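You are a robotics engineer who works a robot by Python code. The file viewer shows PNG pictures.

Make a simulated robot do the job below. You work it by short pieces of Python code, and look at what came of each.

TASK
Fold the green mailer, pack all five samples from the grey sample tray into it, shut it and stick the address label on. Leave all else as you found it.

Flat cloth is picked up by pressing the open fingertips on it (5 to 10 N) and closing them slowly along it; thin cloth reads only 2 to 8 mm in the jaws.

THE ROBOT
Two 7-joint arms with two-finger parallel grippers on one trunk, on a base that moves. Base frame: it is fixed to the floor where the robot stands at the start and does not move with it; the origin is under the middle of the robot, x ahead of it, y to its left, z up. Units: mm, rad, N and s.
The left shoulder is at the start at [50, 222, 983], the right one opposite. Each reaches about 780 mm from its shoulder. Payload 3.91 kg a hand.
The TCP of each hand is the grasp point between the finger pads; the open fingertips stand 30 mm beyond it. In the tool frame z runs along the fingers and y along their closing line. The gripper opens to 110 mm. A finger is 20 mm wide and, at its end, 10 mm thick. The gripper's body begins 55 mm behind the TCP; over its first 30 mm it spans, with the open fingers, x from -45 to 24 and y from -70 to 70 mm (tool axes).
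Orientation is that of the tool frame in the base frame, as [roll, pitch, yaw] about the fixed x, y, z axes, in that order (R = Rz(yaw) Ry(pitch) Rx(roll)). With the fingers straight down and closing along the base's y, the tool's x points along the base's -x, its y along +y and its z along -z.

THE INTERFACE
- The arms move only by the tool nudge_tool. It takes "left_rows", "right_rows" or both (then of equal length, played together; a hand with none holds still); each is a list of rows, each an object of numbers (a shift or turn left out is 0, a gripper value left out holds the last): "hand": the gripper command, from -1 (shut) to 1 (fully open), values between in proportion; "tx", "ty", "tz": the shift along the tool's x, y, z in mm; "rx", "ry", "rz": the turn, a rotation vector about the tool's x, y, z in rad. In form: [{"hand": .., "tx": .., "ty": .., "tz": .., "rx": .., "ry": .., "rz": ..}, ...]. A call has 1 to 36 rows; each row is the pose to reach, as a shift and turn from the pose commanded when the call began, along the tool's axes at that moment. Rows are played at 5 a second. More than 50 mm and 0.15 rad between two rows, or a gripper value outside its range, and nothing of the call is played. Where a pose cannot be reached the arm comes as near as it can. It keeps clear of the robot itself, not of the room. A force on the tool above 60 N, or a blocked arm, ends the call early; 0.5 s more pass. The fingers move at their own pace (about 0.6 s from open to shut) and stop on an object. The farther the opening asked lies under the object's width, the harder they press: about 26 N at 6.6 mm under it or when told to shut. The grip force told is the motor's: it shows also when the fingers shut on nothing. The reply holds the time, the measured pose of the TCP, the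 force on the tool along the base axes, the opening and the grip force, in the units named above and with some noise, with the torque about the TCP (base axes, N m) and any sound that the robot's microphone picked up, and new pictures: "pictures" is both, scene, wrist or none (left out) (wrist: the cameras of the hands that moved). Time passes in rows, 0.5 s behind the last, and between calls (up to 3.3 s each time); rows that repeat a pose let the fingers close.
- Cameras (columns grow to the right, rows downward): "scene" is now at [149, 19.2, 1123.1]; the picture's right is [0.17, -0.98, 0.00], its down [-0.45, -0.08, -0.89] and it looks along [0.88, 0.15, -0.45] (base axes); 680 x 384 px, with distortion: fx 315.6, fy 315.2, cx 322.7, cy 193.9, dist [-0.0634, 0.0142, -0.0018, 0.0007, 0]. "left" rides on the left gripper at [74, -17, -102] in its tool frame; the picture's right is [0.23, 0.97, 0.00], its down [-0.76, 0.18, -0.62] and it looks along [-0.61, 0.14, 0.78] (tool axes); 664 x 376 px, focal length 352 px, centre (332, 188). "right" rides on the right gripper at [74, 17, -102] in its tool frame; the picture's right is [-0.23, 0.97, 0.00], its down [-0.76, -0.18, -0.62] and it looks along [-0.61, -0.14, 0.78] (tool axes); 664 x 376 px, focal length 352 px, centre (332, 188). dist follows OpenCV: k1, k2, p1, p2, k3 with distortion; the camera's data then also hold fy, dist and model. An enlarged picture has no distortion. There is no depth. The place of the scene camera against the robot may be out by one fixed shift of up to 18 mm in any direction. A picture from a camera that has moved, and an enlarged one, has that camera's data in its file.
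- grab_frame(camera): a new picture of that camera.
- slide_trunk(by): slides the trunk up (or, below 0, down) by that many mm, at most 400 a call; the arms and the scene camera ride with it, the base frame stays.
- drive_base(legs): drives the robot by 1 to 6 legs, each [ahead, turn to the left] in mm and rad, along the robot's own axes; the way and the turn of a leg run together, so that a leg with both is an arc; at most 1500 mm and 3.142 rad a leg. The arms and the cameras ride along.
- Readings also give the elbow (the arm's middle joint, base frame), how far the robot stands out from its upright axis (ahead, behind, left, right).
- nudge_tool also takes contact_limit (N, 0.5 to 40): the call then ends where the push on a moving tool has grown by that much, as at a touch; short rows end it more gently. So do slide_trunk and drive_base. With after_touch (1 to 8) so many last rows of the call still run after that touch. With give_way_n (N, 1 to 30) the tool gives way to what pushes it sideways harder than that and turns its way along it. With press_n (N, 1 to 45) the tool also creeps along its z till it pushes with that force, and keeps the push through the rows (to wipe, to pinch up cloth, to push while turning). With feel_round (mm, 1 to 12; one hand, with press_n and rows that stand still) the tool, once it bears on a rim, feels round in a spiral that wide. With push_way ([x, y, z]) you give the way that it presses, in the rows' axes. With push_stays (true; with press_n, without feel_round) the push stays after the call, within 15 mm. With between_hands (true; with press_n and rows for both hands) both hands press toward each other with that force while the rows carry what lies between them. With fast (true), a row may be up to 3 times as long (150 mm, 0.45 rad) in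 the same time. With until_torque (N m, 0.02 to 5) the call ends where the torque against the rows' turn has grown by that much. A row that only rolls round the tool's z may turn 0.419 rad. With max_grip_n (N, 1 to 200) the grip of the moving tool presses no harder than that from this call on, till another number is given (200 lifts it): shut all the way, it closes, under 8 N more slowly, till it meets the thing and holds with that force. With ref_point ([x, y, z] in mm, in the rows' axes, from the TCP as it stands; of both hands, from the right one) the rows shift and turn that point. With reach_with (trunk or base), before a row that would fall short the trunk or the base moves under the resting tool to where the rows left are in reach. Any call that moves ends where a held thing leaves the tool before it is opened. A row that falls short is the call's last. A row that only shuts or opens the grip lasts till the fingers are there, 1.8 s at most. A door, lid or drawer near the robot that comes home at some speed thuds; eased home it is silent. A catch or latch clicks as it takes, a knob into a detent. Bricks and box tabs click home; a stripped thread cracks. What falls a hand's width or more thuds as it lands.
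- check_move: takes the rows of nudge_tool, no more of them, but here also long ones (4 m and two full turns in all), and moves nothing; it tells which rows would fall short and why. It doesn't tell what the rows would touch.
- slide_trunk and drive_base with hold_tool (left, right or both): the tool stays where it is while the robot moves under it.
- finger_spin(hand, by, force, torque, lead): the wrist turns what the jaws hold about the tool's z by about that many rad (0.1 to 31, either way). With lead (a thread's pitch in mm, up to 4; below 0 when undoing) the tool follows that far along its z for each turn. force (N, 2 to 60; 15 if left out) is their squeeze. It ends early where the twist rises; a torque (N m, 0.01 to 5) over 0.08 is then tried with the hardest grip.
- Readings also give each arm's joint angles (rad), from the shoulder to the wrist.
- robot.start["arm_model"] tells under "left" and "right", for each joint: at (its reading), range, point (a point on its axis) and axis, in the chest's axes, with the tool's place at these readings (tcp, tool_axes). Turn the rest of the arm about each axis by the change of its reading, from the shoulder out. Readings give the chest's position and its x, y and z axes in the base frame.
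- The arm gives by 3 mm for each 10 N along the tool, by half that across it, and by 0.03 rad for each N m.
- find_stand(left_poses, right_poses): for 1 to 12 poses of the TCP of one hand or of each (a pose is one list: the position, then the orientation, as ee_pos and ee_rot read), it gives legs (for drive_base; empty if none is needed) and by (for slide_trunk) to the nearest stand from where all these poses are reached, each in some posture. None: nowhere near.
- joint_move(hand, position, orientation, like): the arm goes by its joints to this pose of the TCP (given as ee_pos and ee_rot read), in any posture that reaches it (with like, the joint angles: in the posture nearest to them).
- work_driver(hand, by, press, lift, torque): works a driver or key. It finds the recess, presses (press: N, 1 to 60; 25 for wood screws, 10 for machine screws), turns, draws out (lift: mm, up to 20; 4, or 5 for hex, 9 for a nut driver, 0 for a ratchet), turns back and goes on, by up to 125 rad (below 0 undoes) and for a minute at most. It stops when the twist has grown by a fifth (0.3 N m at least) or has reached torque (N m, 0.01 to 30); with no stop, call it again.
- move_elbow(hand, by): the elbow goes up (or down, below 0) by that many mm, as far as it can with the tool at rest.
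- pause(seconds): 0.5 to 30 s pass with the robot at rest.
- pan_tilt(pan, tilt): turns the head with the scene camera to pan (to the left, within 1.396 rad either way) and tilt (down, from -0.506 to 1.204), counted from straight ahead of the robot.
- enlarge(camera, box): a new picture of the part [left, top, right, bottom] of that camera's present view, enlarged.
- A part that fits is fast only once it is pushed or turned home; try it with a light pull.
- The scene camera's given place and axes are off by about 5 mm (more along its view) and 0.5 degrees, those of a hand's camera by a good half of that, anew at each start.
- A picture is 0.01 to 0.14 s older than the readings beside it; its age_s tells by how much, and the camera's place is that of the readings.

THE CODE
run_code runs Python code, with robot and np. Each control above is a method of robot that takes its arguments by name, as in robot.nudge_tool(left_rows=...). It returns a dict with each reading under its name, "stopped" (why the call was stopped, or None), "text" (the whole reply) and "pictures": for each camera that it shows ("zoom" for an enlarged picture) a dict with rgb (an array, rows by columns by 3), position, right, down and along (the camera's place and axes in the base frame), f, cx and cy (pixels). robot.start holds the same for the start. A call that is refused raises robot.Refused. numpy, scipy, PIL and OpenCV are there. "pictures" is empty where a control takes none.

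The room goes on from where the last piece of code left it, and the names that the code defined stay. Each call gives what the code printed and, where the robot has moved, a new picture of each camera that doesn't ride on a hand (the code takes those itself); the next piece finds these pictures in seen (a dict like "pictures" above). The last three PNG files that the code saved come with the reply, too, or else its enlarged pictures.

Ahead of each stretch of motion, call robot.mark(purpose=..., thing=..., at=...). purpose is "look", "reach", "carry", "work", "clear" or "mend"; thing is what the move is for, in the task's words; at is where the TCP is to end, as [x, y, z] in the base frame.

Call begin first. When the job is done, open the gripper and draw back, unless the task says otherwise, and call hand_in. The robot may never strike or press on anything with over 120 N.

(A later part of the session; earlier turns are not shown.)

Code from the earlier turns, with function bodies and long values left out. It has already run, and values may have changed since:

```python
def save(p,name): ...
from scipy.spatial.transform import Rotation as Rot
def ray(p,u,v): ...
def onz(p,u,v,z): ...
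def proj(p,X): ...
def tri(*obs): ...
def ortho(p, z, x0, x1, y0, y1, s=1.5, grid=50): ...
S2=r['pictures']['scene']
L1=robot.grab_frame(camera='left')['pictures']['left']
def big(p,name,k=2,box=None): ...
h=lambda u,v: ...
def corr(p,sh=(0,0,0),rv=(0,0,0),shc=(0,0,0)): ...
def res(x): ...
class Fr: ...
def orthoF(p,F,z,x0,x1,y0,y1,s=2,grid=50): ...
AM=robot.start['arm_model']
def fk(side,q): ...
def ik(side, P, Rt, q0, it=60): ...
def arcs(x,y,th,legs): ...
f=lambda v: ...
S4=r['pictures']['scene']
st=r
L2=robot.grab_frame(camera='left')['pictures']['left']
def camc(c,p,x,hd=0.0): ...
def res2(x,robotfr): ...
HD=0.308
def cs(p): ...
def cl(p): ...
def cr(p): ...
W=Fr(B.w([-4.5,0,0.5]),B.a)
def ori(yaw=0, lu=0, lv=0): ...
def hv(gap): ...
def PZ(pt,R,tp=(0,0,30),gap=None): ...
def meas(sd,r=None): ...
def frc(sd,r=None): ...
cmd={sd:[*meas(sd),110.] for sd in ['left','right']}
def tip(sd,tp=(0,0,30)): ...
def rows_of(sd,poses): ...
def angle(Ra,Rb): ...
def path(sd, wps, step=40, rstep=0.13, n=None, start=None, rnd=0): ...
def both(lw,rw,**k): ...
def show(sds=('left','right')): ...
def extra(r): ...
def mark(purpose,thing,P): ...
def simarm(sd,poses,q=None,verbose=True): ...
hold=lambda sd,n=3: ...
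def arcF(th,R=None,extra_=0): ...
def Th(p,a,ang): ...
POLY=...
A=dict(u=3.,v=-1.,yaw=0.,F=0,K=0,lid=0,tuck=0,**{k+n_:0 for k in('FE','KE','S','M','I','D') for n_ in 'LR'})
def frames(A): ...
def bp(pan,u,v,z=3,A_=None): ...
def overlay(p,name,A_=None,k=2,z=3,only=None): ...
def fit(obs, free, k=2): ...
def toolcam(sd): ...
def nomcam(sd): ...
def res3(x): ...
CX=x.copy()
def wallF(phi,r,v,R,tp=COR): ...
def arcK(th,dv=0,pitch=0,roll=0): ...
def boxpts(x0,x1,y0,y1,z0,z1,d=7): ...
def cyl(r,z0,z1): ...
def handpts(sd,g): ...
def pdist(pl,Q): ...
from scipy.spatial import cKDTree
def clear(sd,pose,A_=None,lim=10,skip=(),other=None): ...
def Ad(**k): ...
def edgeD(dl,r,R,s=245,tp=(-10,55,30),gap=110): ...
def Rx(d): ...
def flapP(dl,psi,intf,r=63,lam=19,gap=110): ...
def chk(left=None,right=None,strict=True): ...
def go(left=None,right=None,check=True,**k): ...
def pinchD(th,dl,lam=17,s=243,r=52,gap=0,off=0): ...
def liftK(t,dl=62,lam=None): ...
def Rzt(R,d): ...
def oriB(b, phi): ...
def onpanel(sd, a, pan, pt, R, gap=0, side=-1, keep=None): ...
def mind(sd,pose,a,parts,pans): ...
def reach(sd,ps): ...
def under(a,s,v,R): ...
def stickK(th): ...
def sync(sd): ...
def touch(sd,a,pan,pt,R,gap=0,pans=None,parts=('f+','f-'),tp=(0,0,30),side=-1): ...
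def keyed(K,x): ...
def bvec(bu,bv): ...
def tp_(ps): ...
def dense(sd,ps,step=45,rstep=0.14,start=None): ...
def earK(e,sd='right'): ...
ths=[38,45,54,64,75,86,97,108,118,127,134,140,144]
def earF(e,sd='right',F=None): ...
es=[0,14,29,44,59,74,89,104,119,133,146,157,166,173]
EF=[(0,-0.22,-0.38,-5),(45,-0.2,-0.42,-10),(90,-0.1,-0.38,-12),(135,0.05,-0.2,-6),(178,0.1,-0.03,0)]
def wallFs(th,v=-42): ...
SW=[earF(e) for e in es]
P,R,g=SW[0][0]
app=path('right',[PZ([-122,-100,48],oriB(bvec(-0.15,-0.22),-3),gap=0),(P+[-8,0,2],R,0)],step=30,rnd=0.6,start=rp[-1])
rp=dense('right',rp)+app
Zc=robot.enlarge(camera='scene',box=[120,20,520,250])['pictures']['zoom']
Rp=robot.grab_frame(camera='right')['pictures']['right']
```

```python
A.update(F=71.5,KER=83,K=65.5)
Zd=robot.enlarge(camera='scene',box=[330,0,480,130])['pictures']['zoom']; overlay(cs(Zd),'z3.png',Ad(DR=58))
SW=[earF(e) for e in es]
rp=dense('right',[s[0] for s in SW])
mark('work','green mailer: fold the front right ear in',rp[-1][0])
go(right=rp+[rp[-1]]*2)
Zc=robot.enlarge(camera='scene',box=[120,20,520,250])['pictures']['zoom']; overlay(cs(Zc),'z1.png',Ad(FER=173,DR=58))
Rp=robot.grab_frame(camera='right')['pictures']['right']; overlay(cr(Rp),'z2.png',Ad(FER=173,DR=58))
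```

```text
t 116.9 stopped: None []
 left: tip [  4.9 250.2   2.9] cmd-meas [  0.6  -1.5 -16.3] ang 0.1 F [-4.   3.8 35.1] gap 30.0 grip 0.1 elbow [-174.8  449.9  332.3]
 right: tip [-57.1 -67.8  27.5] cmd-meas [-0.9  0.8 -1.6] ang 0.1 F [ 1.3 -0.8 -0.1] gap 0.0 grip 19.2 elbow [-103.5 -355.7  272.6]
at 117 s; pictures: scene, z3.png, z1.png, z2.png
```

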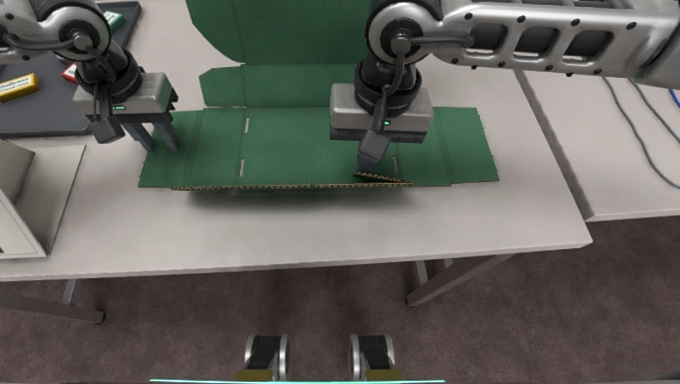

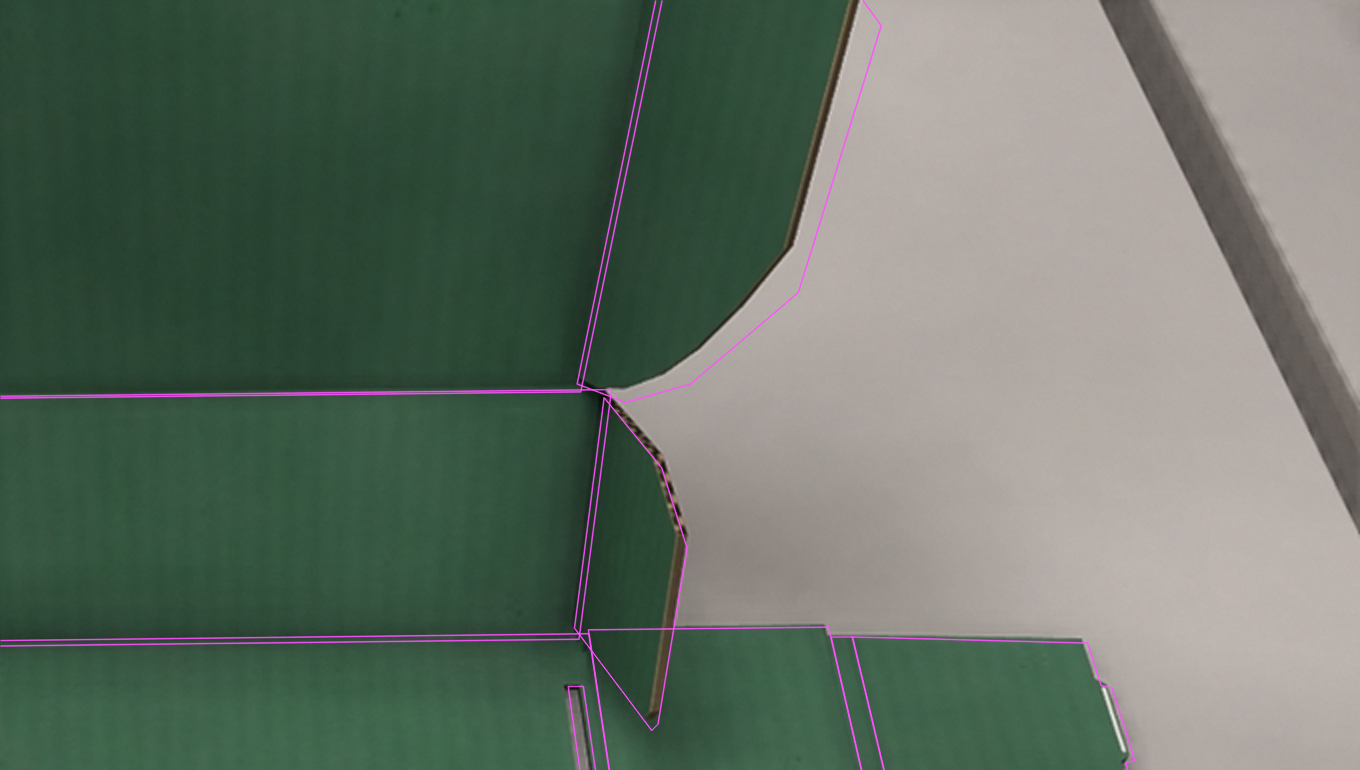

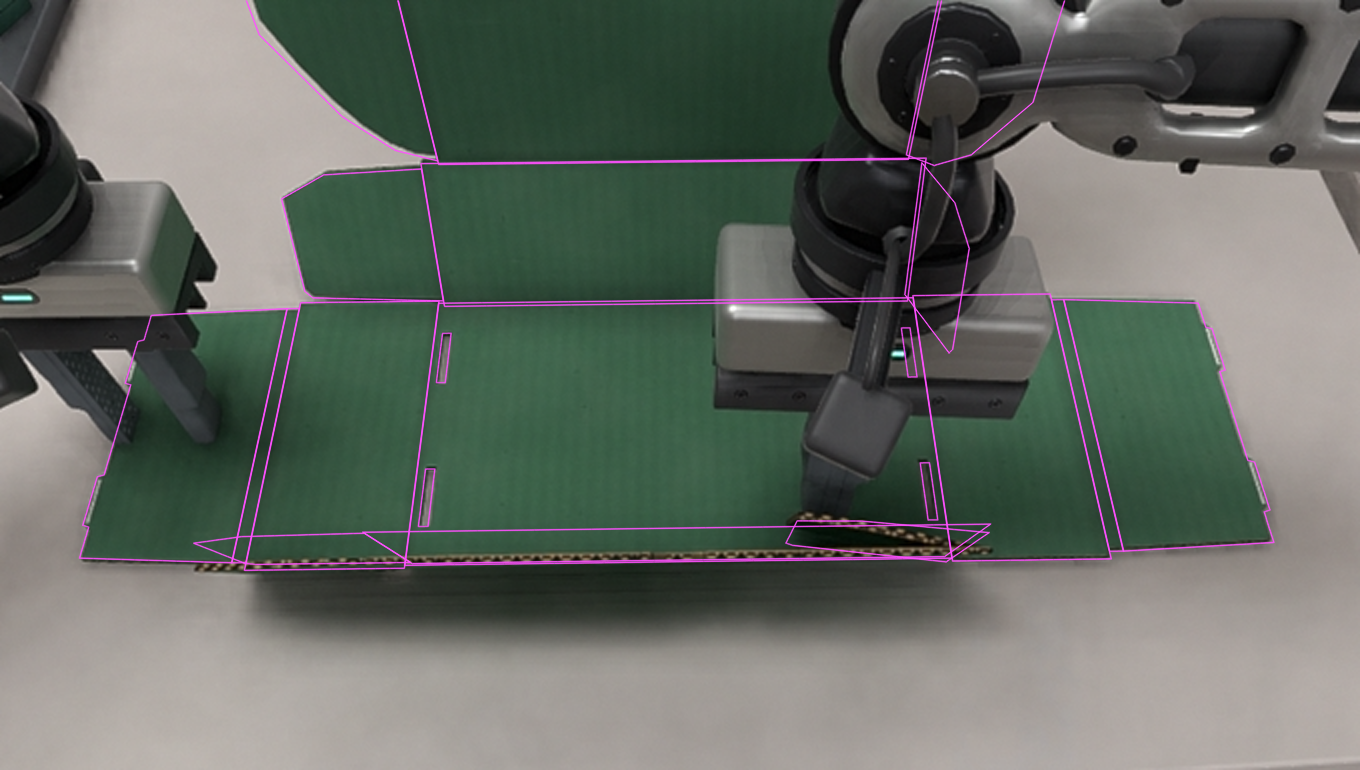

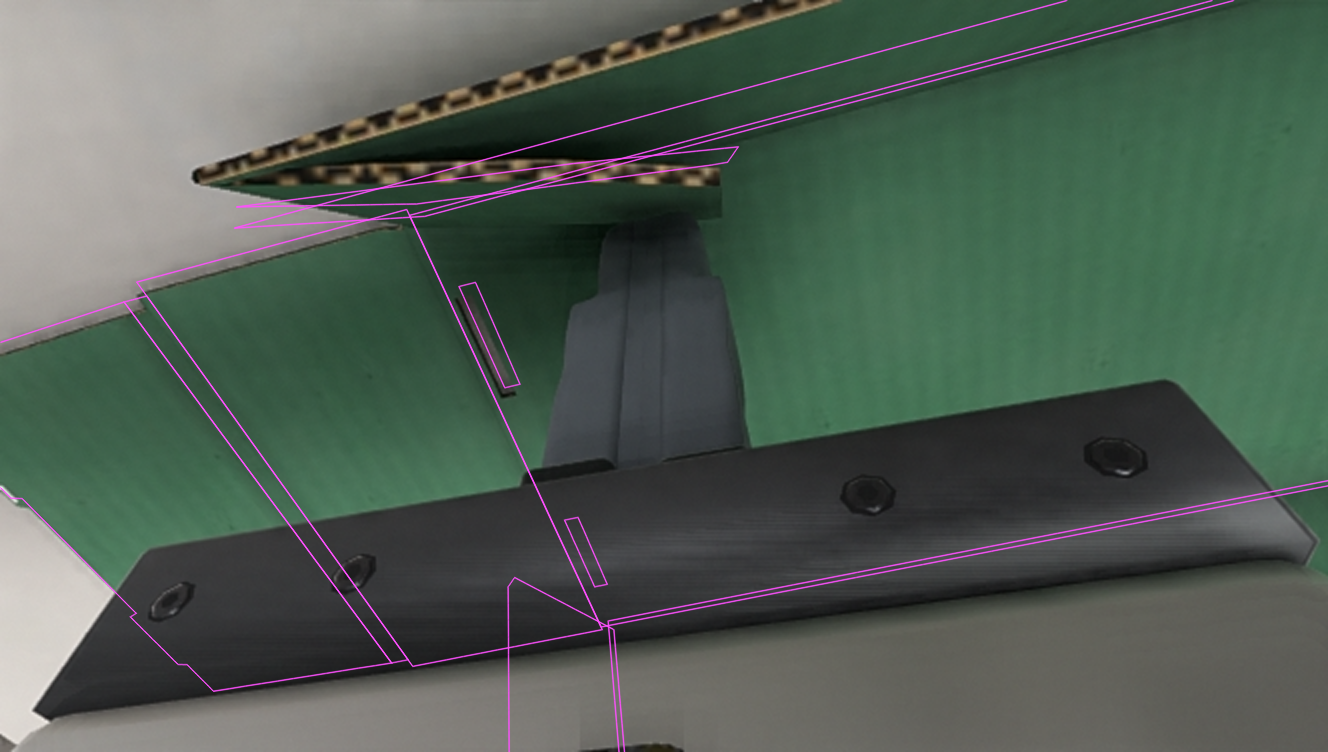

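```python
def cs0(p): return camc('S',p,CX,0)
X,e=tri((cs0(S2),282,92),(cl(L1),443,306),(cl(L2),*h(1222,278))); SH_TR=W.l(X); print(SH_TR,e)
SH_BR=W.l(onz(cs(S4),43,257,862)); print(SH_BR, W.l(onz(cs0(S2),277,257,862)))
SH_BL=W.l(onz(cs0(S2),72,243,862)); print(SH_BL)
SH_TL=SH_TR+SH_BL-SH_BR; print(proj(cs0(S2),W.w(SH_TL)))
SHP=np.array([SH_BR+(SH_BL-SH_BR)*a+(SH_TR-SH_BR)*b for a in np.linspace(0,1,45) for b in np.linspace(0,1,35)]); SHT=cKDTree(SHP)
def armsheet(sd,ps,q):
    C=np.array(st['chest position']); Az=Rot.from_euler('z',HD).as_matrix(); pts=W.l(fk(sd,q)[2]@Az.T+C)
    fa=SHT.query(np.linspace(pts[3],pts[5],15))[0].min()-50; ua=SHT.query(np.linspace(pts[1],pts[3],15))[0].min()-62
    hd=SHT.query(np.vstack(list(handpts(sd,ps[2] or 0).values()))@ps[1].T+ps[0])[0].min()
    return round(hd),round(fa),round(ua),pts[3]
A.update(F=62,K=65,lid=17,DR=55,FER=82,KER=83)
EKL=[(-5,0.05,0.6,45),(25,-0.1,0.6,45),(50,-0.25,0.56,38),(70,-0.34,0.5,30),(90,-0.38,0.42,22),(130,-0.4,0.25,12),(178,-0.42,0.05,3)]
def earKL(e,K=None):
    bu,bv,ph=keyed(EKL,e); a=Ad(KEL=e); 
    if K: a['K']=K
    return touch('left',a,'KEL',(np.interp(e,[0,60],[108,100]),np.interp(e,[0,60],[184,178])),oriB(bvec(bu,bv),ph)),a
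es=[-5,8,22,37,52,67,82,97,112,127,141,154,165,174]; q=None
for e in es:
    ps,a=earKL(e); ps2,a2=earKL(e,K=np.interp(e,[0,20,70,110],[65,84,84,68]))
    q=simarm('left',path('left',[ps]) if q is None else [ps],q,verbose=False)
    sk=(('f+','KEL'),('f-','KEL'))
    print(e,tp_(ps),round(reach('left',ps)),clear('left',ps,a,lim=10,skip=sk),clear('left',ps,a2,lim=10,skip=('KEL',)),armsheet('left',ps,q),np.round(q[[4,6]],2).tolist())
```

```text
[-30.2 385.2 266.7] [5.6, 7.9, 2.8]
[-182.7  381.3    3. ] [-181.6  380.3    3. ]
[-209.3  800.4    3. ]
[65.  86.9]
-5 [117.6 185.2  16.7] 522 ['f+-table 8'] ['f+-table 8'] (127, -36, 33, array([-133.1,  401.8,  280.1])) [-0.89, -2.23]
8 [101.5 188.4  23. ] 492 [] [] (96, -43, 54, array([-154.4,  428.3,  288. ])) [-0.94, -2.17]
22 [ 84.1 186.1  29.1] 460 [] [] (68, -38, 74, array([-175.4,  449.1,  294.9])) [-1.01, -2.1]
37 [ 69.  179.6  33.9] 424 [] ['body-DL -1'] (50, -28, 92, array([-193. ,  463.7,  302.3])) [-1.15, -2.03]
52 [ 57.9 171.3  37. ] 392 [] ['body-DL 3'] (43, -12, 104, array([-203.8,  471.8,  308.9])) [-1.35, -1.92]
67 [ 48.8 160.8  40.1] 365 [] ['body-DL 7'] (52, 9, 109, array([-204.9,  473. ,  316.7])) [-1.62, -1.76]
82 [ 41.8 147.3  43.4] 346 [] [] (77, 28, 105, array([-195.7,  467. ,  322.9])) [-1.86, -1.6]
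97 [ 38.6 131.   44.9] 336 [] [] (109, 41, 92, array([-178.5,  454. ,  326.6])) [-2.01, -1.49]
112 [ 40.1 113.7  44.3] 337 [] [] (143, 48, 76, array([-156.5,  434.1,  330.2])) [-2.08, -1.43]
127 [ 44.1 100.4  42.5] 343 [] [] (172, 50, 63, array([-137.2,  412.9,  334.4])) [-2.11, -1.42]
141 [50.7 89.2 39.5] 353 [] [] (198, 51, 53, array([-121. ,  391.2,  337.7])) [-2.11, -1.42]
154 [59.5 80.2 35.4] 366 [] [] (220, 52, 46, array([-108. ,  370.2,  340. ])) [-2.1, -1.44]
165 [68.7 74.3 31.1] 380 [] [] (238, 55, 44, array([-98.8, 352.6, 341. ])) [-2.08, -1.48]
174 [77.3 71.2 27.2] 391 ['f+-K 7', 'f--K 7'] ['f+-K 5', 'f--K 5'] (250, 58, 46, array([-92.6, 339. , 341.2])) [-2.07, -1.51]
at 117 s; pictures: none, as the robot has not moved
```

```python
X,e=tri((cs0(S2),282,92),(cl(L2),*h(1222,278))); SH_TR=W.l(X); print(SH_TR,e)
SHP=np.array([SH_BR+(SH_BL-SH_BR)*a+(SH_TR-SH_BR)*b for a in np.linspace(0,1,45) for b in np.linspace(0,1,35)]); SHT=cKDTree(SHP)
def toC(ps):
    C=np.array(st['chest position']); Az=Rot.from_euler('z',HD).as_matrix(); return Az.T@(W.w(ps[0])-C),Az.T@W.R@ps[1]
def selfmo(sd,ps,q,sign,n=40):
    out=[]; P,R=toC(ps); q=q.copy(); prev=None; rg=np.array(AM[sd]['range'])
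    for i in range(n):
        p,Rm,pts,axs=fk(sd,q); J=np.r_[np.cross(axs,p-pts).T/300,axs.T]; nv=np.linalg.svd(J)[2][-1]
        if prev is None:
            dz=fk(sd,q+0.01*nv)[2][3][2]-pts[3][2]; nv*=np.sign(dz)*sign
        elif nv@prev<0: nv=-nv
        prev=nv; q2=q+0.12*nv
        if (q2<rg[:,0]+0.02).any() or (q2>rg[:,1]-0.02).any(): break
        q,ep,er=ik(sd,P,R,q2); out.append(q.copy())
    return out
print('now',armsheet('left',(*meas('left'),30),np.array(st['left_joint angles'])))
for e in (-5,22,52,82):
    ps,a=earKL(e); q=simarm('left',path('left',[ps]),verbose=False); print(e)
    for qq in selfmo('left',ps,q,1,16)[1::3]: print('  ',armsheet('left',ps,qq),np.round(qq,2).tolist())
```

```text
[-31.3 387.2 261.8] [0.5, 0.5]
now (95, 14, 94, array([-175. ,  451. ,  332.1]))
-5
   (127, -32, 38, array([-128.1,  398.7,  296.4])) [1.47, 0.7, -1.89, 1.09, -0.75, 1.09, -2.28]
   (127, -24, 44, array([-120.1,  390. ,  319.6])) [1.58, 0.65, -2.13, 1.09, -0.54, 1.03, -2.37]
   (127, -9, 51, array([-111.8,  376.7,  340.7])) [1.68, 0.59, -2.36, 1.09, -0.31, 0.99, -2.48]
22
   (68, -35, 80, array([-169.7,  446. ,  312.4])) [1.53, 0.91, -1.92, 1.48, -0.9, 0.84, -2.15]
   (68, -32, 85, array([-160.5,  437.8,  338.2])) [1.68, 0.86, -2.16, 1.48, -0.71, 0.76, -2.25]
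   (68, -24, 92, array([-150.9,  425.4,  362.4])) [1.8, 0.8, -2.36, 1.48, -0.5, 0.7, -2.39]
   (68, -13, 101, array([-141.3,  409.4,  383.9])) [1.89, 0.72, -2.54, 1.48, -0.26, 0.66, -2.54]
52
   (44, -8, 109, array([-198.6,  468.9,  323.6])) [1.6, 1.03, -2.0, 1.82, -1.28, 0.58, -1.95]
   (44, -5, 114, array([-188.3,  460.4,  351. ])) [1.77, 0.98, -2.23, 1.82, -1.13, 0.47, -2.03]
   (44, 0, 121, array([-178.1,  448.4,  376. ])) [1.9, 0.91, -2.42, 1.82, -0.92, 0.38, -2.16]
82
   (79, 32, 108, array([-192.3,  464.5,  333.1])) [1.66, 1.01, -2.05, 2.02, -1.86, 0.58, -1.58]
   (79, 37, 117, array([-180.6,  452.2,  367. ])) [1.85, 0.93, -2.3, 2.02, -1.84, 0.44, -1.5]
   (79, 45, 132, array([-167.5,  431.2,  403.1])) [2.01, 0.82, -2.52, 2.02, -1.86, 0.29, -1.38]
at 117 s; pictures: none, as the robot has not moved
```

```python
zd=cs(Zd)
fit([(zd,'DR',(216,-177,1.5),(792,245)),(zd,'K',(151,-122.5,1.5),(607,389)),(zd,'KER',(133,-196.5,1.5),(682,535)),(zd,'KER',(85,-196.5,1.5),(654,713)),(zd,'KER',(145,-172,1.5),(660,458)),(zd,'SR',(80,-198.5),(827,626)),(zd,'IR',(72.5,-275.5),(1083,640)),(cs(Zc),'DL',(216,177),(261,28)),(cs(Zc),'IL',(-72.5,275.5),(83,558)),(cs(Zc),'IR',(-72.5,-275.5),(1270,541)),(cs(Zc),'IL',(72.5,275.5),(152,315))],['u','v','yaw','K','lid','DR','KER'])
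def pp(pan,a,d=3):
    pl=np.array(POLY[pan],float); E=np.concatenate([np.linspace(pl[i],pl[(i+1)%len(pl)],max(2,int(np.linalg.norm(pl[i]-pl[(i+1)%len(pl)])/d))) for i in range(len(pl))])
    T=frames(a)[pan]; return np.c_[E,np.full(len(E),1.5)]@T[:3,:3].T+T[:3,3]
def pdis(p1,p2,a):
    T=frames(a); f=lambda x,y: pdist(POLY[y],(pp(x,a)-T[y][:3,3])@T[y][:3,:3]).min()
    return round(min(f(p1,p2),f(p2,p1))-1.5,1)
for K_ in (A['K'],75):
  for dr in (A['DR'],35,25):
    print(round(K_),round(dr),[pdis('IR','DR',Ad(K=K_,DR=dr,SR=S,MR=m/2,IR=m/2)) for S,m in [(60,10),(70,10),(75,10),(80,10),(85,10),(90,10),(90,30),(90,60),(90,90)]])
print(pp('DR',A)[:,0].min(), bp('DR',216,-177),bp('DR',275,-177))
```

```text
{'u': 3.5, 'v': 2.5, 'yaw': 0.7, 'K': 63.7, 'lid': 15.9, 'DR': 59.8, 'KER': 84.7} res [ 0.1  0.4 -0.2 -2.2  0.1  0.1  0.4  0.8 -0.6  0.  -0.3 -0.4  1.1  0.4
  0.8 -1.6 -2.2  0.5  1.5 -0.2 -1.1  0.5]
64 60 [np.float64(36.3), np.float64(14.5), np.float64(2.3), np.float64(-1.4), np.float64(4.5), np.float64(9.9), np.float64(12.1), np.float64(13.2), np.float64(14.1)]
64 35 [np.float64(22.9), np.float64(11.1), np.float64(14.2), np.float64(16.4), np.float64(19.3), np.float64(21.8), np.float64(22.3), np.float64(22.9), np.float64(23.5)]
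64 25 [np.float64(25.2), np.float64(20.5), np.float64(21.0), np.float64(22.5), np.float64(24.0), np.float64(25.9), np.float64(26.2), np.float64(26.7), np.float64(27.1)]
75 60 [np.float64(35.3), np.float64(13.7), np.float64(1.9), np.float64(-3.0), np.float64(-2.9), np.float64(-1.3), np.float64(-0.3), np.float64(0.8), np.float64(2.0)]
75 35 [np.float64(18.5), np.float64(-2.8), np.float64(-2.9), np.float64(0.5), np.float64(4.5), np.float64(8.0), np.float64(8.7), np.float64(9.6), np.float64(10.4)]
75 25 [np.float64(13.4), np.float64(-2.9), np.float64(2.4), np.float64(6.0), np.float64(8.8), np.float64(11.5), np.float64(12.0), np.float64(12.7), np.float64(13.2)]
73.85253091124572 [  73.1 -141.1  140.4] [  83.7 -140.9  198.4]
at 117 s; pictures: none, as the robot has not moved
```

```python
sync('right'); Rl=cmd['left'][1]
s0=PZ([5,250,16],Rl,gap=30)
RLH=ori(0,0,20)
lw=[PZ([5,130,18],ori(0,0,12),gap=5),PZ([4,68,11],RLH,gap=0)]
e0=bp('IR',0,-275.5,0); print(e0)
RS=Rx(3)@ori(A['yaw'],-2,0); OP=(0,-55,30)
rw=[PZ([-20,-60,36],ori(0,2,0),gap=0),PZ([-8,-70,100],ori(0,0,0),gap=0),PZ([0,-165,108],ori(0,-2,-2),gap=45),PZ([e0[0],-226,70],RS,gap=105),PZ(e0+[0,-6,8],RS,OP,110)]
rp=path('right',rw,step=28,rnd=0.6)
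lp=[PZ([5,250,3],Rl,gap=30),s0]+path('left',lw,n=len(rp)-2,rnd=0.4,start=s0)
for p,l in zip(rp,lp): print(tp_(p),round(p[2]),clear('right',p,lim=6,other=l),clear('left',l,lim=5))
chk(lp,rp)
```

```text
[   6.7 -273.     0. ]
[-31.  -62.5  34.5] 0 [] ['f+-table 3', 'f+-IL -0', 'f--table 3', 'f--IL -0']
[-16.8 -62.6  52.9] 0 [] []
[-11.8 -66.9  79.9] 0 [] []
[ -7.6 -78.6  98.8] 3 [] []
[  -5.1 -104.1  102.9] 16 [] []
[  -2.8 -131.3  105.2] 29 [] []
[  -0.5 -158.2  106.2] 42 [] []
[   1.9 -182.7   97. ] 62 [] []
[   4.5 -206.    82.5] 85 [] []
[   6.3 -223.1   64.7] 105 [] []
[   6.3 -225.    38.5] 108 [] []
[   6.  -224.1   10.9] 110 [] ['f+-base 5']
at 117 s; pictures: scene
```

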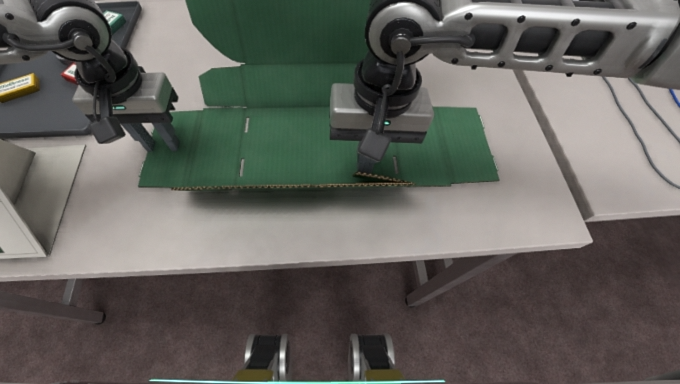

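```python
rw[0]=PZ([-8,-54,34],ori(0,2,0),gap=0); rw[1]=PZ([-4,-66,100],ori(0,0,0),gap=0)
rp=path('right',rw,step=25,rnd=0.5)
lp=[tuple(cmd['left'])]*2+[PZ([5,250,3],Rl,gap=30),s0]+path('left',lw,n=len(rp)-4,rnd=0.4,start=s0)
mark('reach','green mailer: right side wall',rp[-1][0])
go(lp,rp)
Zc=robot.enlarge(camera='scene',box=[150,20,550,250])['pictures']['zoom']; overlay(cs(Zc),'z1.png')
Rp=robot.grab_frame(camera='right')['pictures']['right']; overlay(cr(Rp),'z2.png')
```

```text
t 120.8 stopped: None []
 left: tip [ 0.6 70.5 10.2] cmd-meas [ 3.  -2.4  0.8] ang 0.8 F [-0.1 -0.6 -0.1] gap 0.1 grip 19.9 elbow [-122.   392.9  306.1]
 right: tip [   6.3 -222.9    9.9] cmd-meas [-0.3 -1.3  1. ] ang 0.3 F [ 1.  -0.1  0.3] gap 110.0 grip 0.0 elbow [-177.3 -453.1  282.9]
at 121 s; pictures: scene, z1.png, z2.png
```

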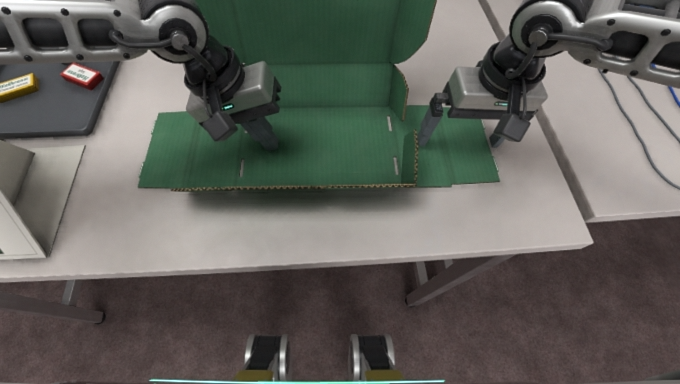

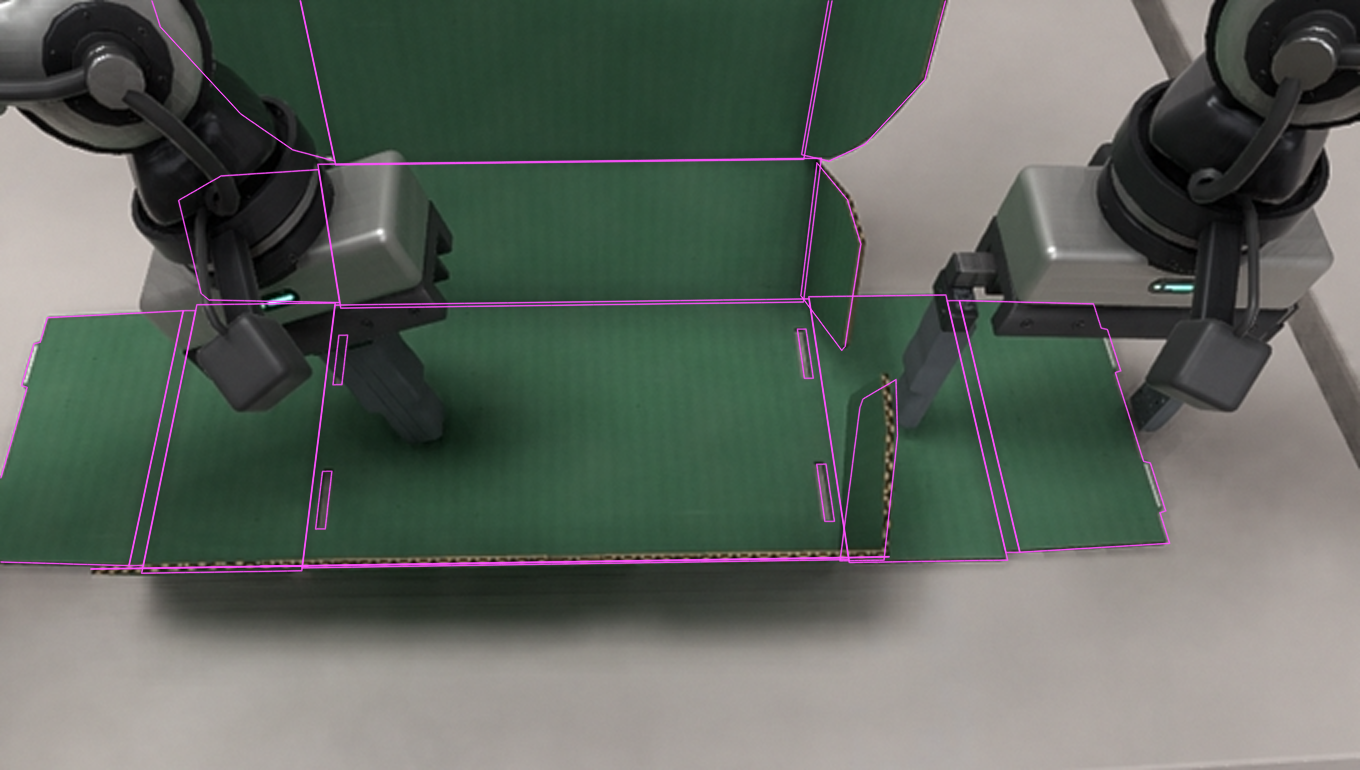

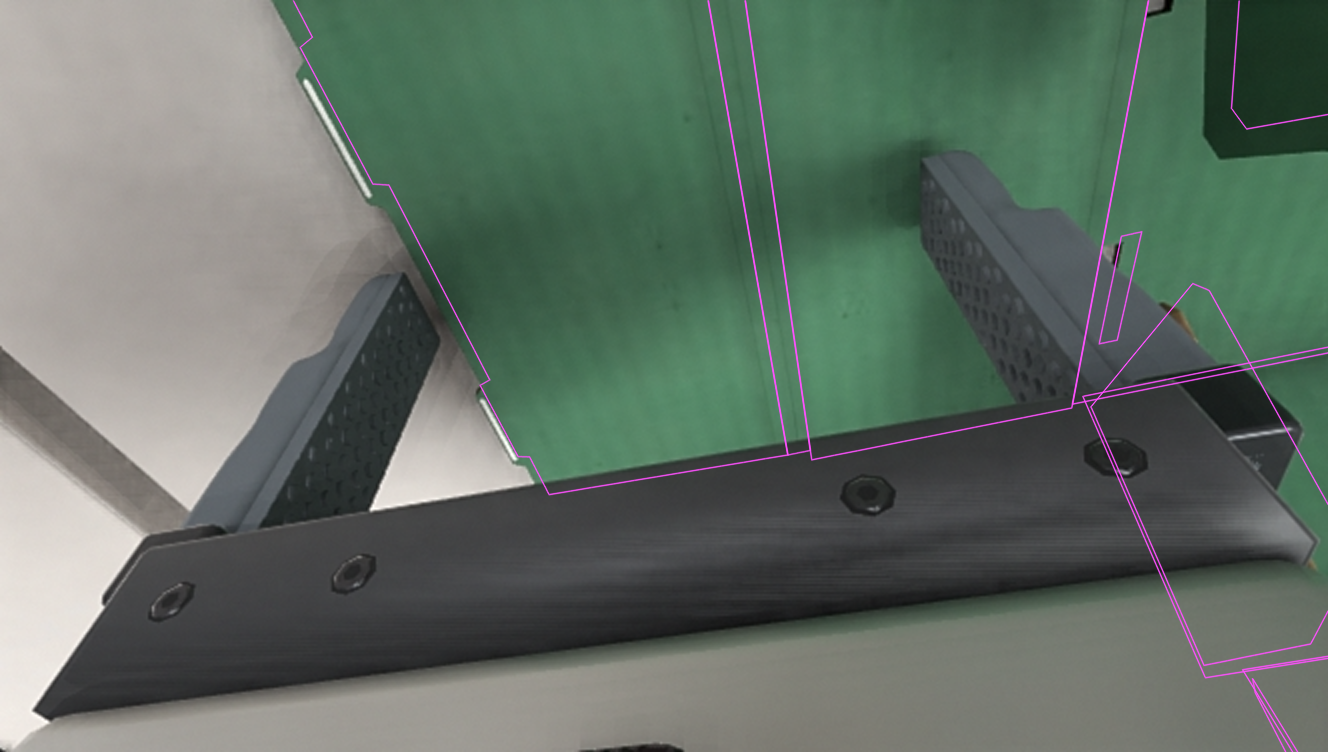

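```python
A.update(FER=85,F=61); sync('left')
def holddown(sd,n=35,dz=3):
    P,R,g=cmd[sd]; return go(**{sd:[(P-[0,0,dz],R,g)]*6},press_n=n,push_stays=True,push_way=[float(v) for v in R.T@[0,0,-1.]])
mark('work','green mailer: hold the base down',cmd['left'][0]-[0,0,4])
holddown('left',33)
c0=np.array([8,-280.5,0.])
mark('reach','green mailer: right side wall',PZ(c0,RS,OP)[0])
go(right=[PZ(c0+[0,0,z],RS,OP) for z in (5,3.5,2.5,1.6,0.8,0,-0.8,-1.6,-2.4,-3.2)],contact_limit=3.5,quiet=True); print(tip('right',OP))
c0=cmd['right'][0]+cmd['right'][1]@np.array(OP,float); z0=c0[2]-0.4
rp=[PZ([8,c0[1]+d,z0],RS,OP) for d in (2,4,6,7.5,7.5,7.5,7.5)]
mark('work','green mailer: raise the right side wall',rp[-1][0])
go(right=rp); print(c0,tip('right',OP))
save(robot.enlarge(camera='right',box=[100,60,320,220])['pictures']['zoom'],'z2.png')
```

```text
t 122.2 stopped: None []
 left: tip [ 0.8 69.6  4.1] cmd-meas [  2.5  -3.2 -14.8] ang 0.0 F [-6.4  6.7 33. ] gap 0.1 grip 20.0 elbow [-121.3  391.1  304.7]
 right: tip [   5.7 -222.5   11. ] cmd-meas [ 0.3 -1.7 -0.1] ang 0.3 F [-1.2  0.3  0.2] gap 110.0 grip 0.1 elbow [-177.3 -453.1  282.9]
t 124.4 stopped: stopped in row 8 (right hand): the force on the tool changed by as much as was asked; the commanded pose now lies on the row's line, as far along as the tool got ["stopped in row 8 (right hand): the force on the tool changed by as much as was asked; the commanded pose now lies on the row's line, as far along as the tool got"]
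 left: tip [ 0.9 69.6  4.1] cmd-meas [  2.4  -3.2 -14.8] ang 0.0 F [-6.9  7.4 32.5] gap 0.1 grip 20.5 elbow [-121.3  391.1  304.7]
 right: tip [   8.1 -225.     4.4] cmd-meas [-0.3  0.5 -0. ] ang 0.0 F [ 0.8 -1.2  0.1] gap 110.0 grip 0.1 elbow [-179.7 -452.5  282.1]
[   8.6 -279.9    1.8]
t 125.8 stopped: None []
 left: tip [ 0.9 69.5  4.1] cmd-meas [  2.4  -3.1 -14.8] ang 0.1 F [-6.7  7.1 32.2] gap 0.1 grip 20.7 elbow [-121.3  391.1  304.7]
 right: tip [   6.2 -223.5    4.3] cmd-meas [ 1.1  6.  -0.1] ang 0.8 F [ 2.1 -9.7  1.9] gap 110.0 grip 0.1 elbow [-177.6 -450.7  281.9]
[   8.3 -279.4    1.8] [   6.6 -278.4    2.2]
at 126 s; pictures: scene, z2.png
```

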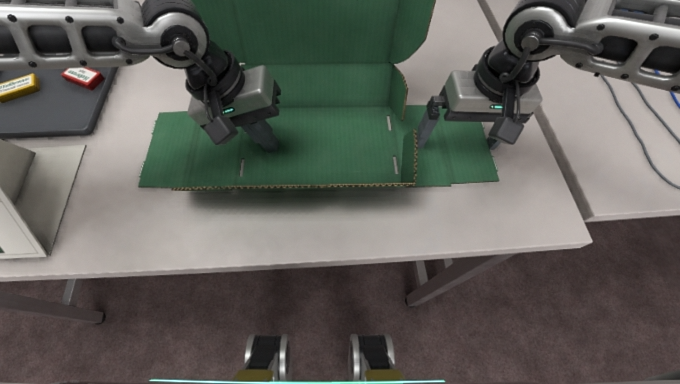

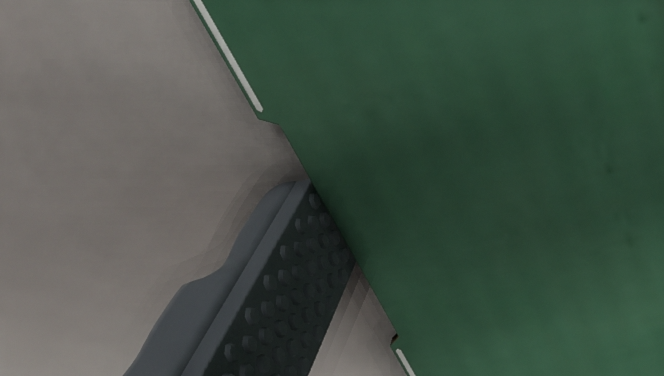

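```python
def sideP(dl,psi,intf,r=74,lam=2,gap=110):
    t=np.radians(dl); return PZ([8,-204.2-r*np.cos(t)+intf,z0+r*np.sin(t)],Rx(psi)@ori(A['yaw'],-lam,0),(0,-gap/2,30),gap)
rp=[sideP(d,p,i,lam=l) for d,p,i,l in [(1,3,6.3,2),(3,3.5,6.3,2),(6,5,6.3,2),(10,8,6.3,3),(15,12,6.3,4),(20,16,6.3,5),(25,20,6.2,6),(30,24,6,7),(34,28,5.5,8)]]
mark('work','green mailer: raise the right side wall',rp[-1][0])
go(right=rp+[rp[-1]]*2); print(tip('right',OP))
AR=lambda **k: Ad(**{**dict(u=A['u']+1.5,v=A['v']-3.5),**k})
Rp=robot.grab_frame(camera='right')['pictures']['right']; overlay(cr(Rp),'z2.png',AR(MR=18,IR=18))
Zc=robot.enlarge(camera='scene',box=[330,60,570,220])['pictures']['zoom']; overlay(cs(Zc),'z1.png',Ad(MR=18,IR=18))
```

```text
t 128.1 stopped: None []
 left: tip [ 1.  69.5  4.1] cmd-meas [  2.4  -3.2 -14.8] ang 0.1 F [-5.4  6.5 32.2] gap 0.1 grip 19.8 elbow [-121.3  391.1  304.7]
 right: tip [   5.2 -217.4   69.2] cmd-meas [ 2.1  5.4 -0.9] ang 1.2 F [-0.5 -8.5  3. ] gap 110.0 grip 0.2 elbow [-246.8 -492.   294.3]
[   5.3 -266.5   44.4]
at 128 s; pictures: scene, z2.png, z1.png
```

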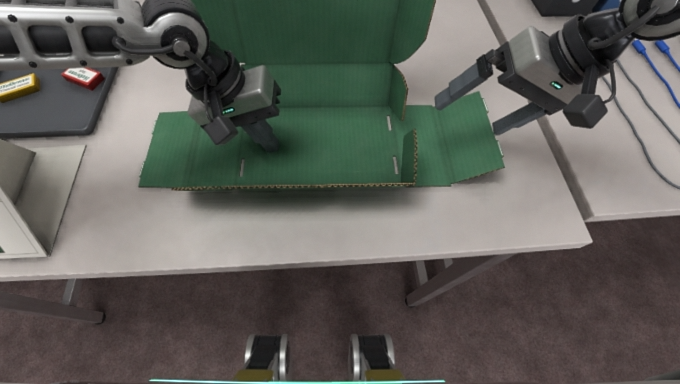

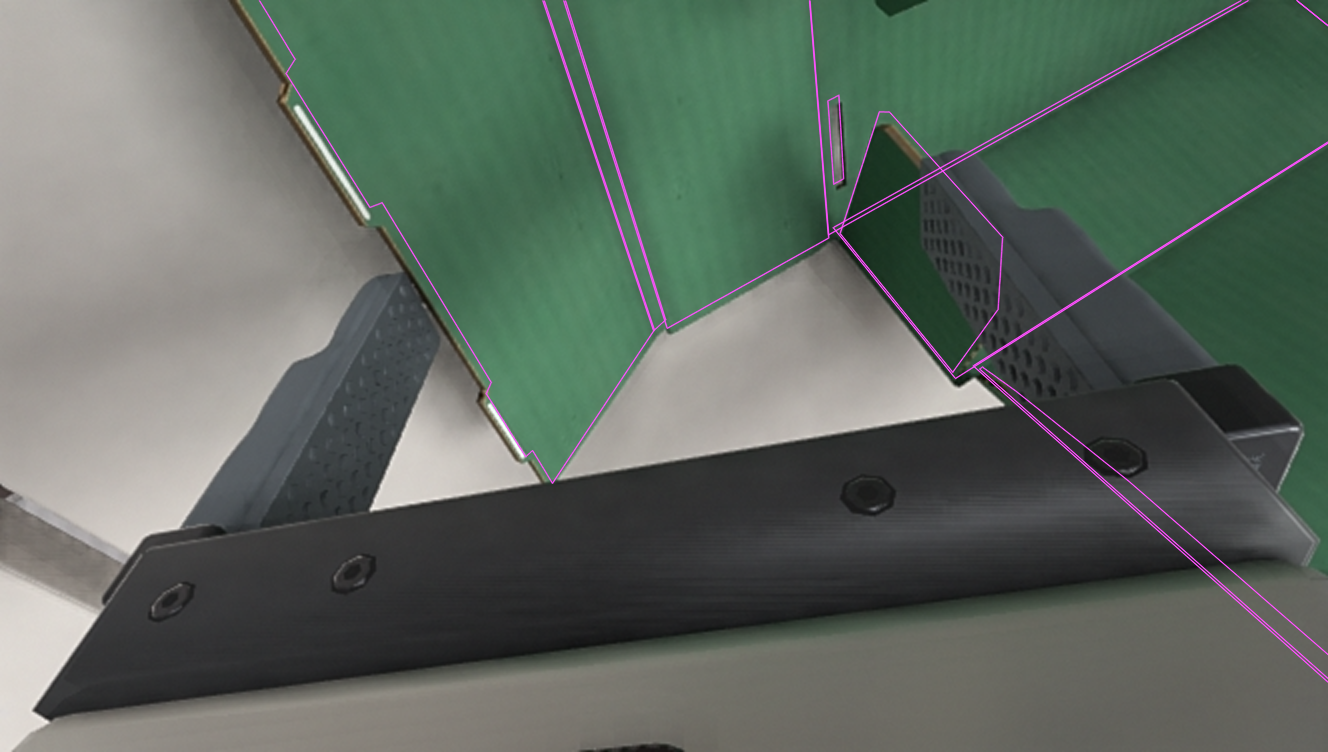

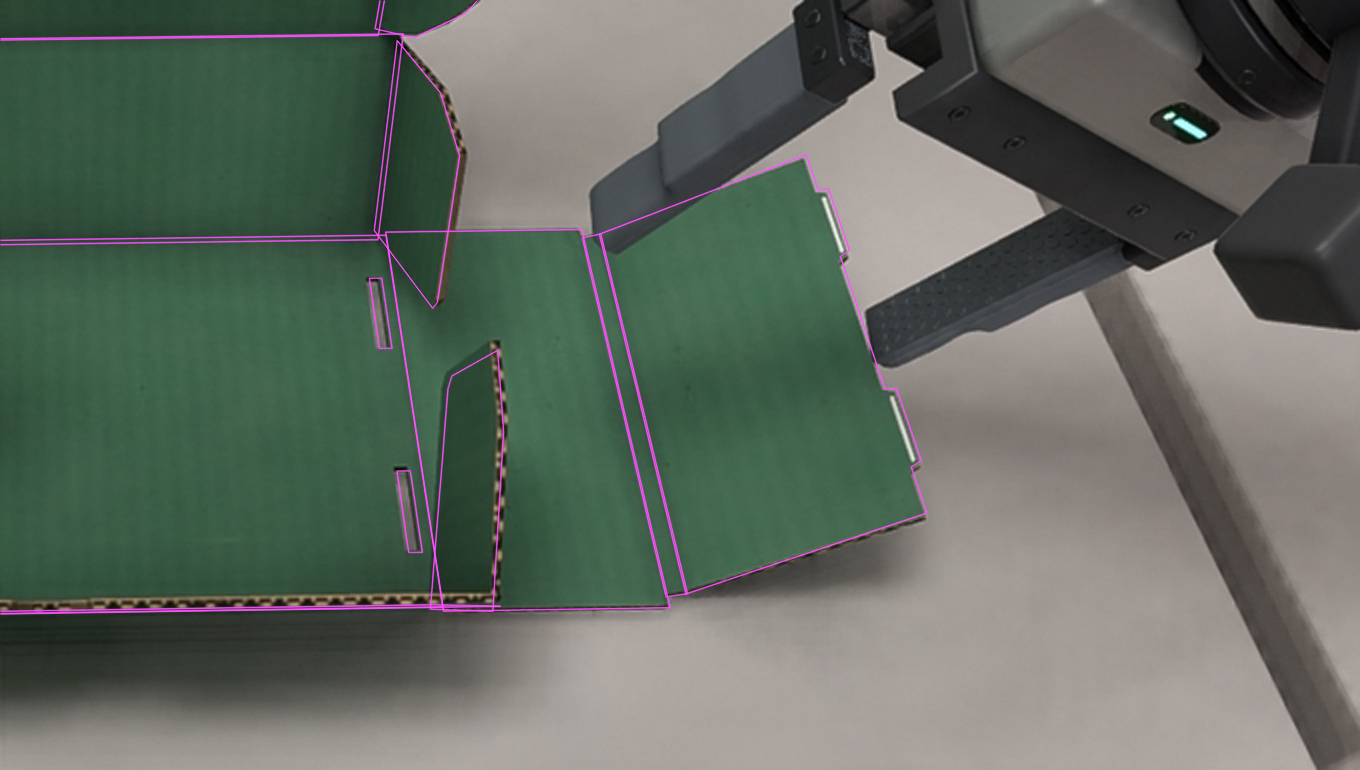

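```python
save(robot.enlarge(camera='right',box=[150,100,260,190])['pictures']['zoom'],'z2.png')
save(robot.enlarge(camera='scene',box=[470,105,530,150])['pictures']['zoom'],'z1.png')
```

```text
at 128 s; pictures: z2.png, z1.png
```

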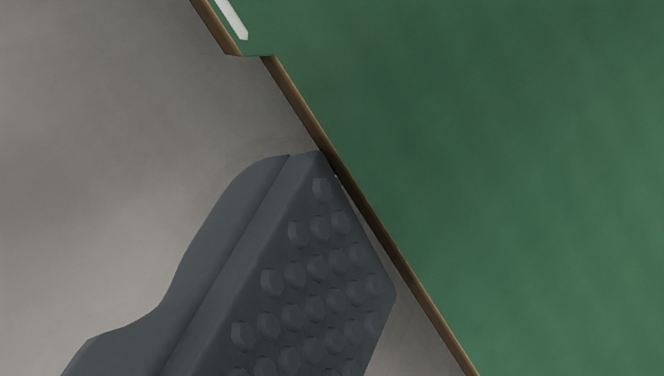

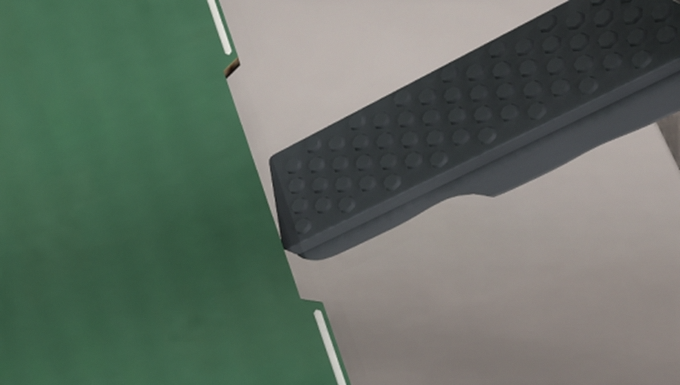

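```python
def sideR(dl,psi,r,lam=8,gap=110):
    t=np.radians(dl); return PZ([8,-204.2-r*np.cos(t),z0+r*np.sin(t)],Rx(psi)@ori(A['yaw'],-lam,0),(0,-gap/2,30),gap)
rp=[sideR(d,p,r) for d,p,r in [(41,27,70),(47,25,70.5),(53,22,71),(59,19,71.3),(65,17,71.5),(69,16,71.7)]]
rp+=[sideR(d,p,r) for d,p,r in [(63,17,72.5),(55,19,73.5),(47,21,75.5),(40,24,80),(36,27,87)]]
mark('work','green mailer: fold the right inner wall',rp[5][0])
go(right=rp); print(tip('right',OP))
Rp=robot.grab_frame(camera='right')['pictures']['right']; overlay(cr(Rp),'z2.png',AR(MR=18,IR=18))
Zc=robot.enlarge(camera='scene',box=[330,60,570,220])['pictures']['zoom']; overlay(cs(Zc),'z1.png',Ad(MR=18,IR=18))
```

```text
t 131.4 stopped: None []
 left: tip [ 1.  69.4  4.1] cmd-meas [  2.3  -3.1 -14.8] ang 0.2 F [-6.9  6.1 31.6] gap 0.1 grip 19.7 elbow [-121.3  391.1  304.7]
 right: tip [   7.3 -226.8   76.6] cmd-meas [0.  1.3 0.9] ang 0.1 F [-0.4  0.2 -0.4] gap 110.0 grip 0.1 elbow [-251.9 -495.2  295.1]
[   7.9 -275.8   51.6]
at 131 s; pictures: scene, z2.png, z1.png
```

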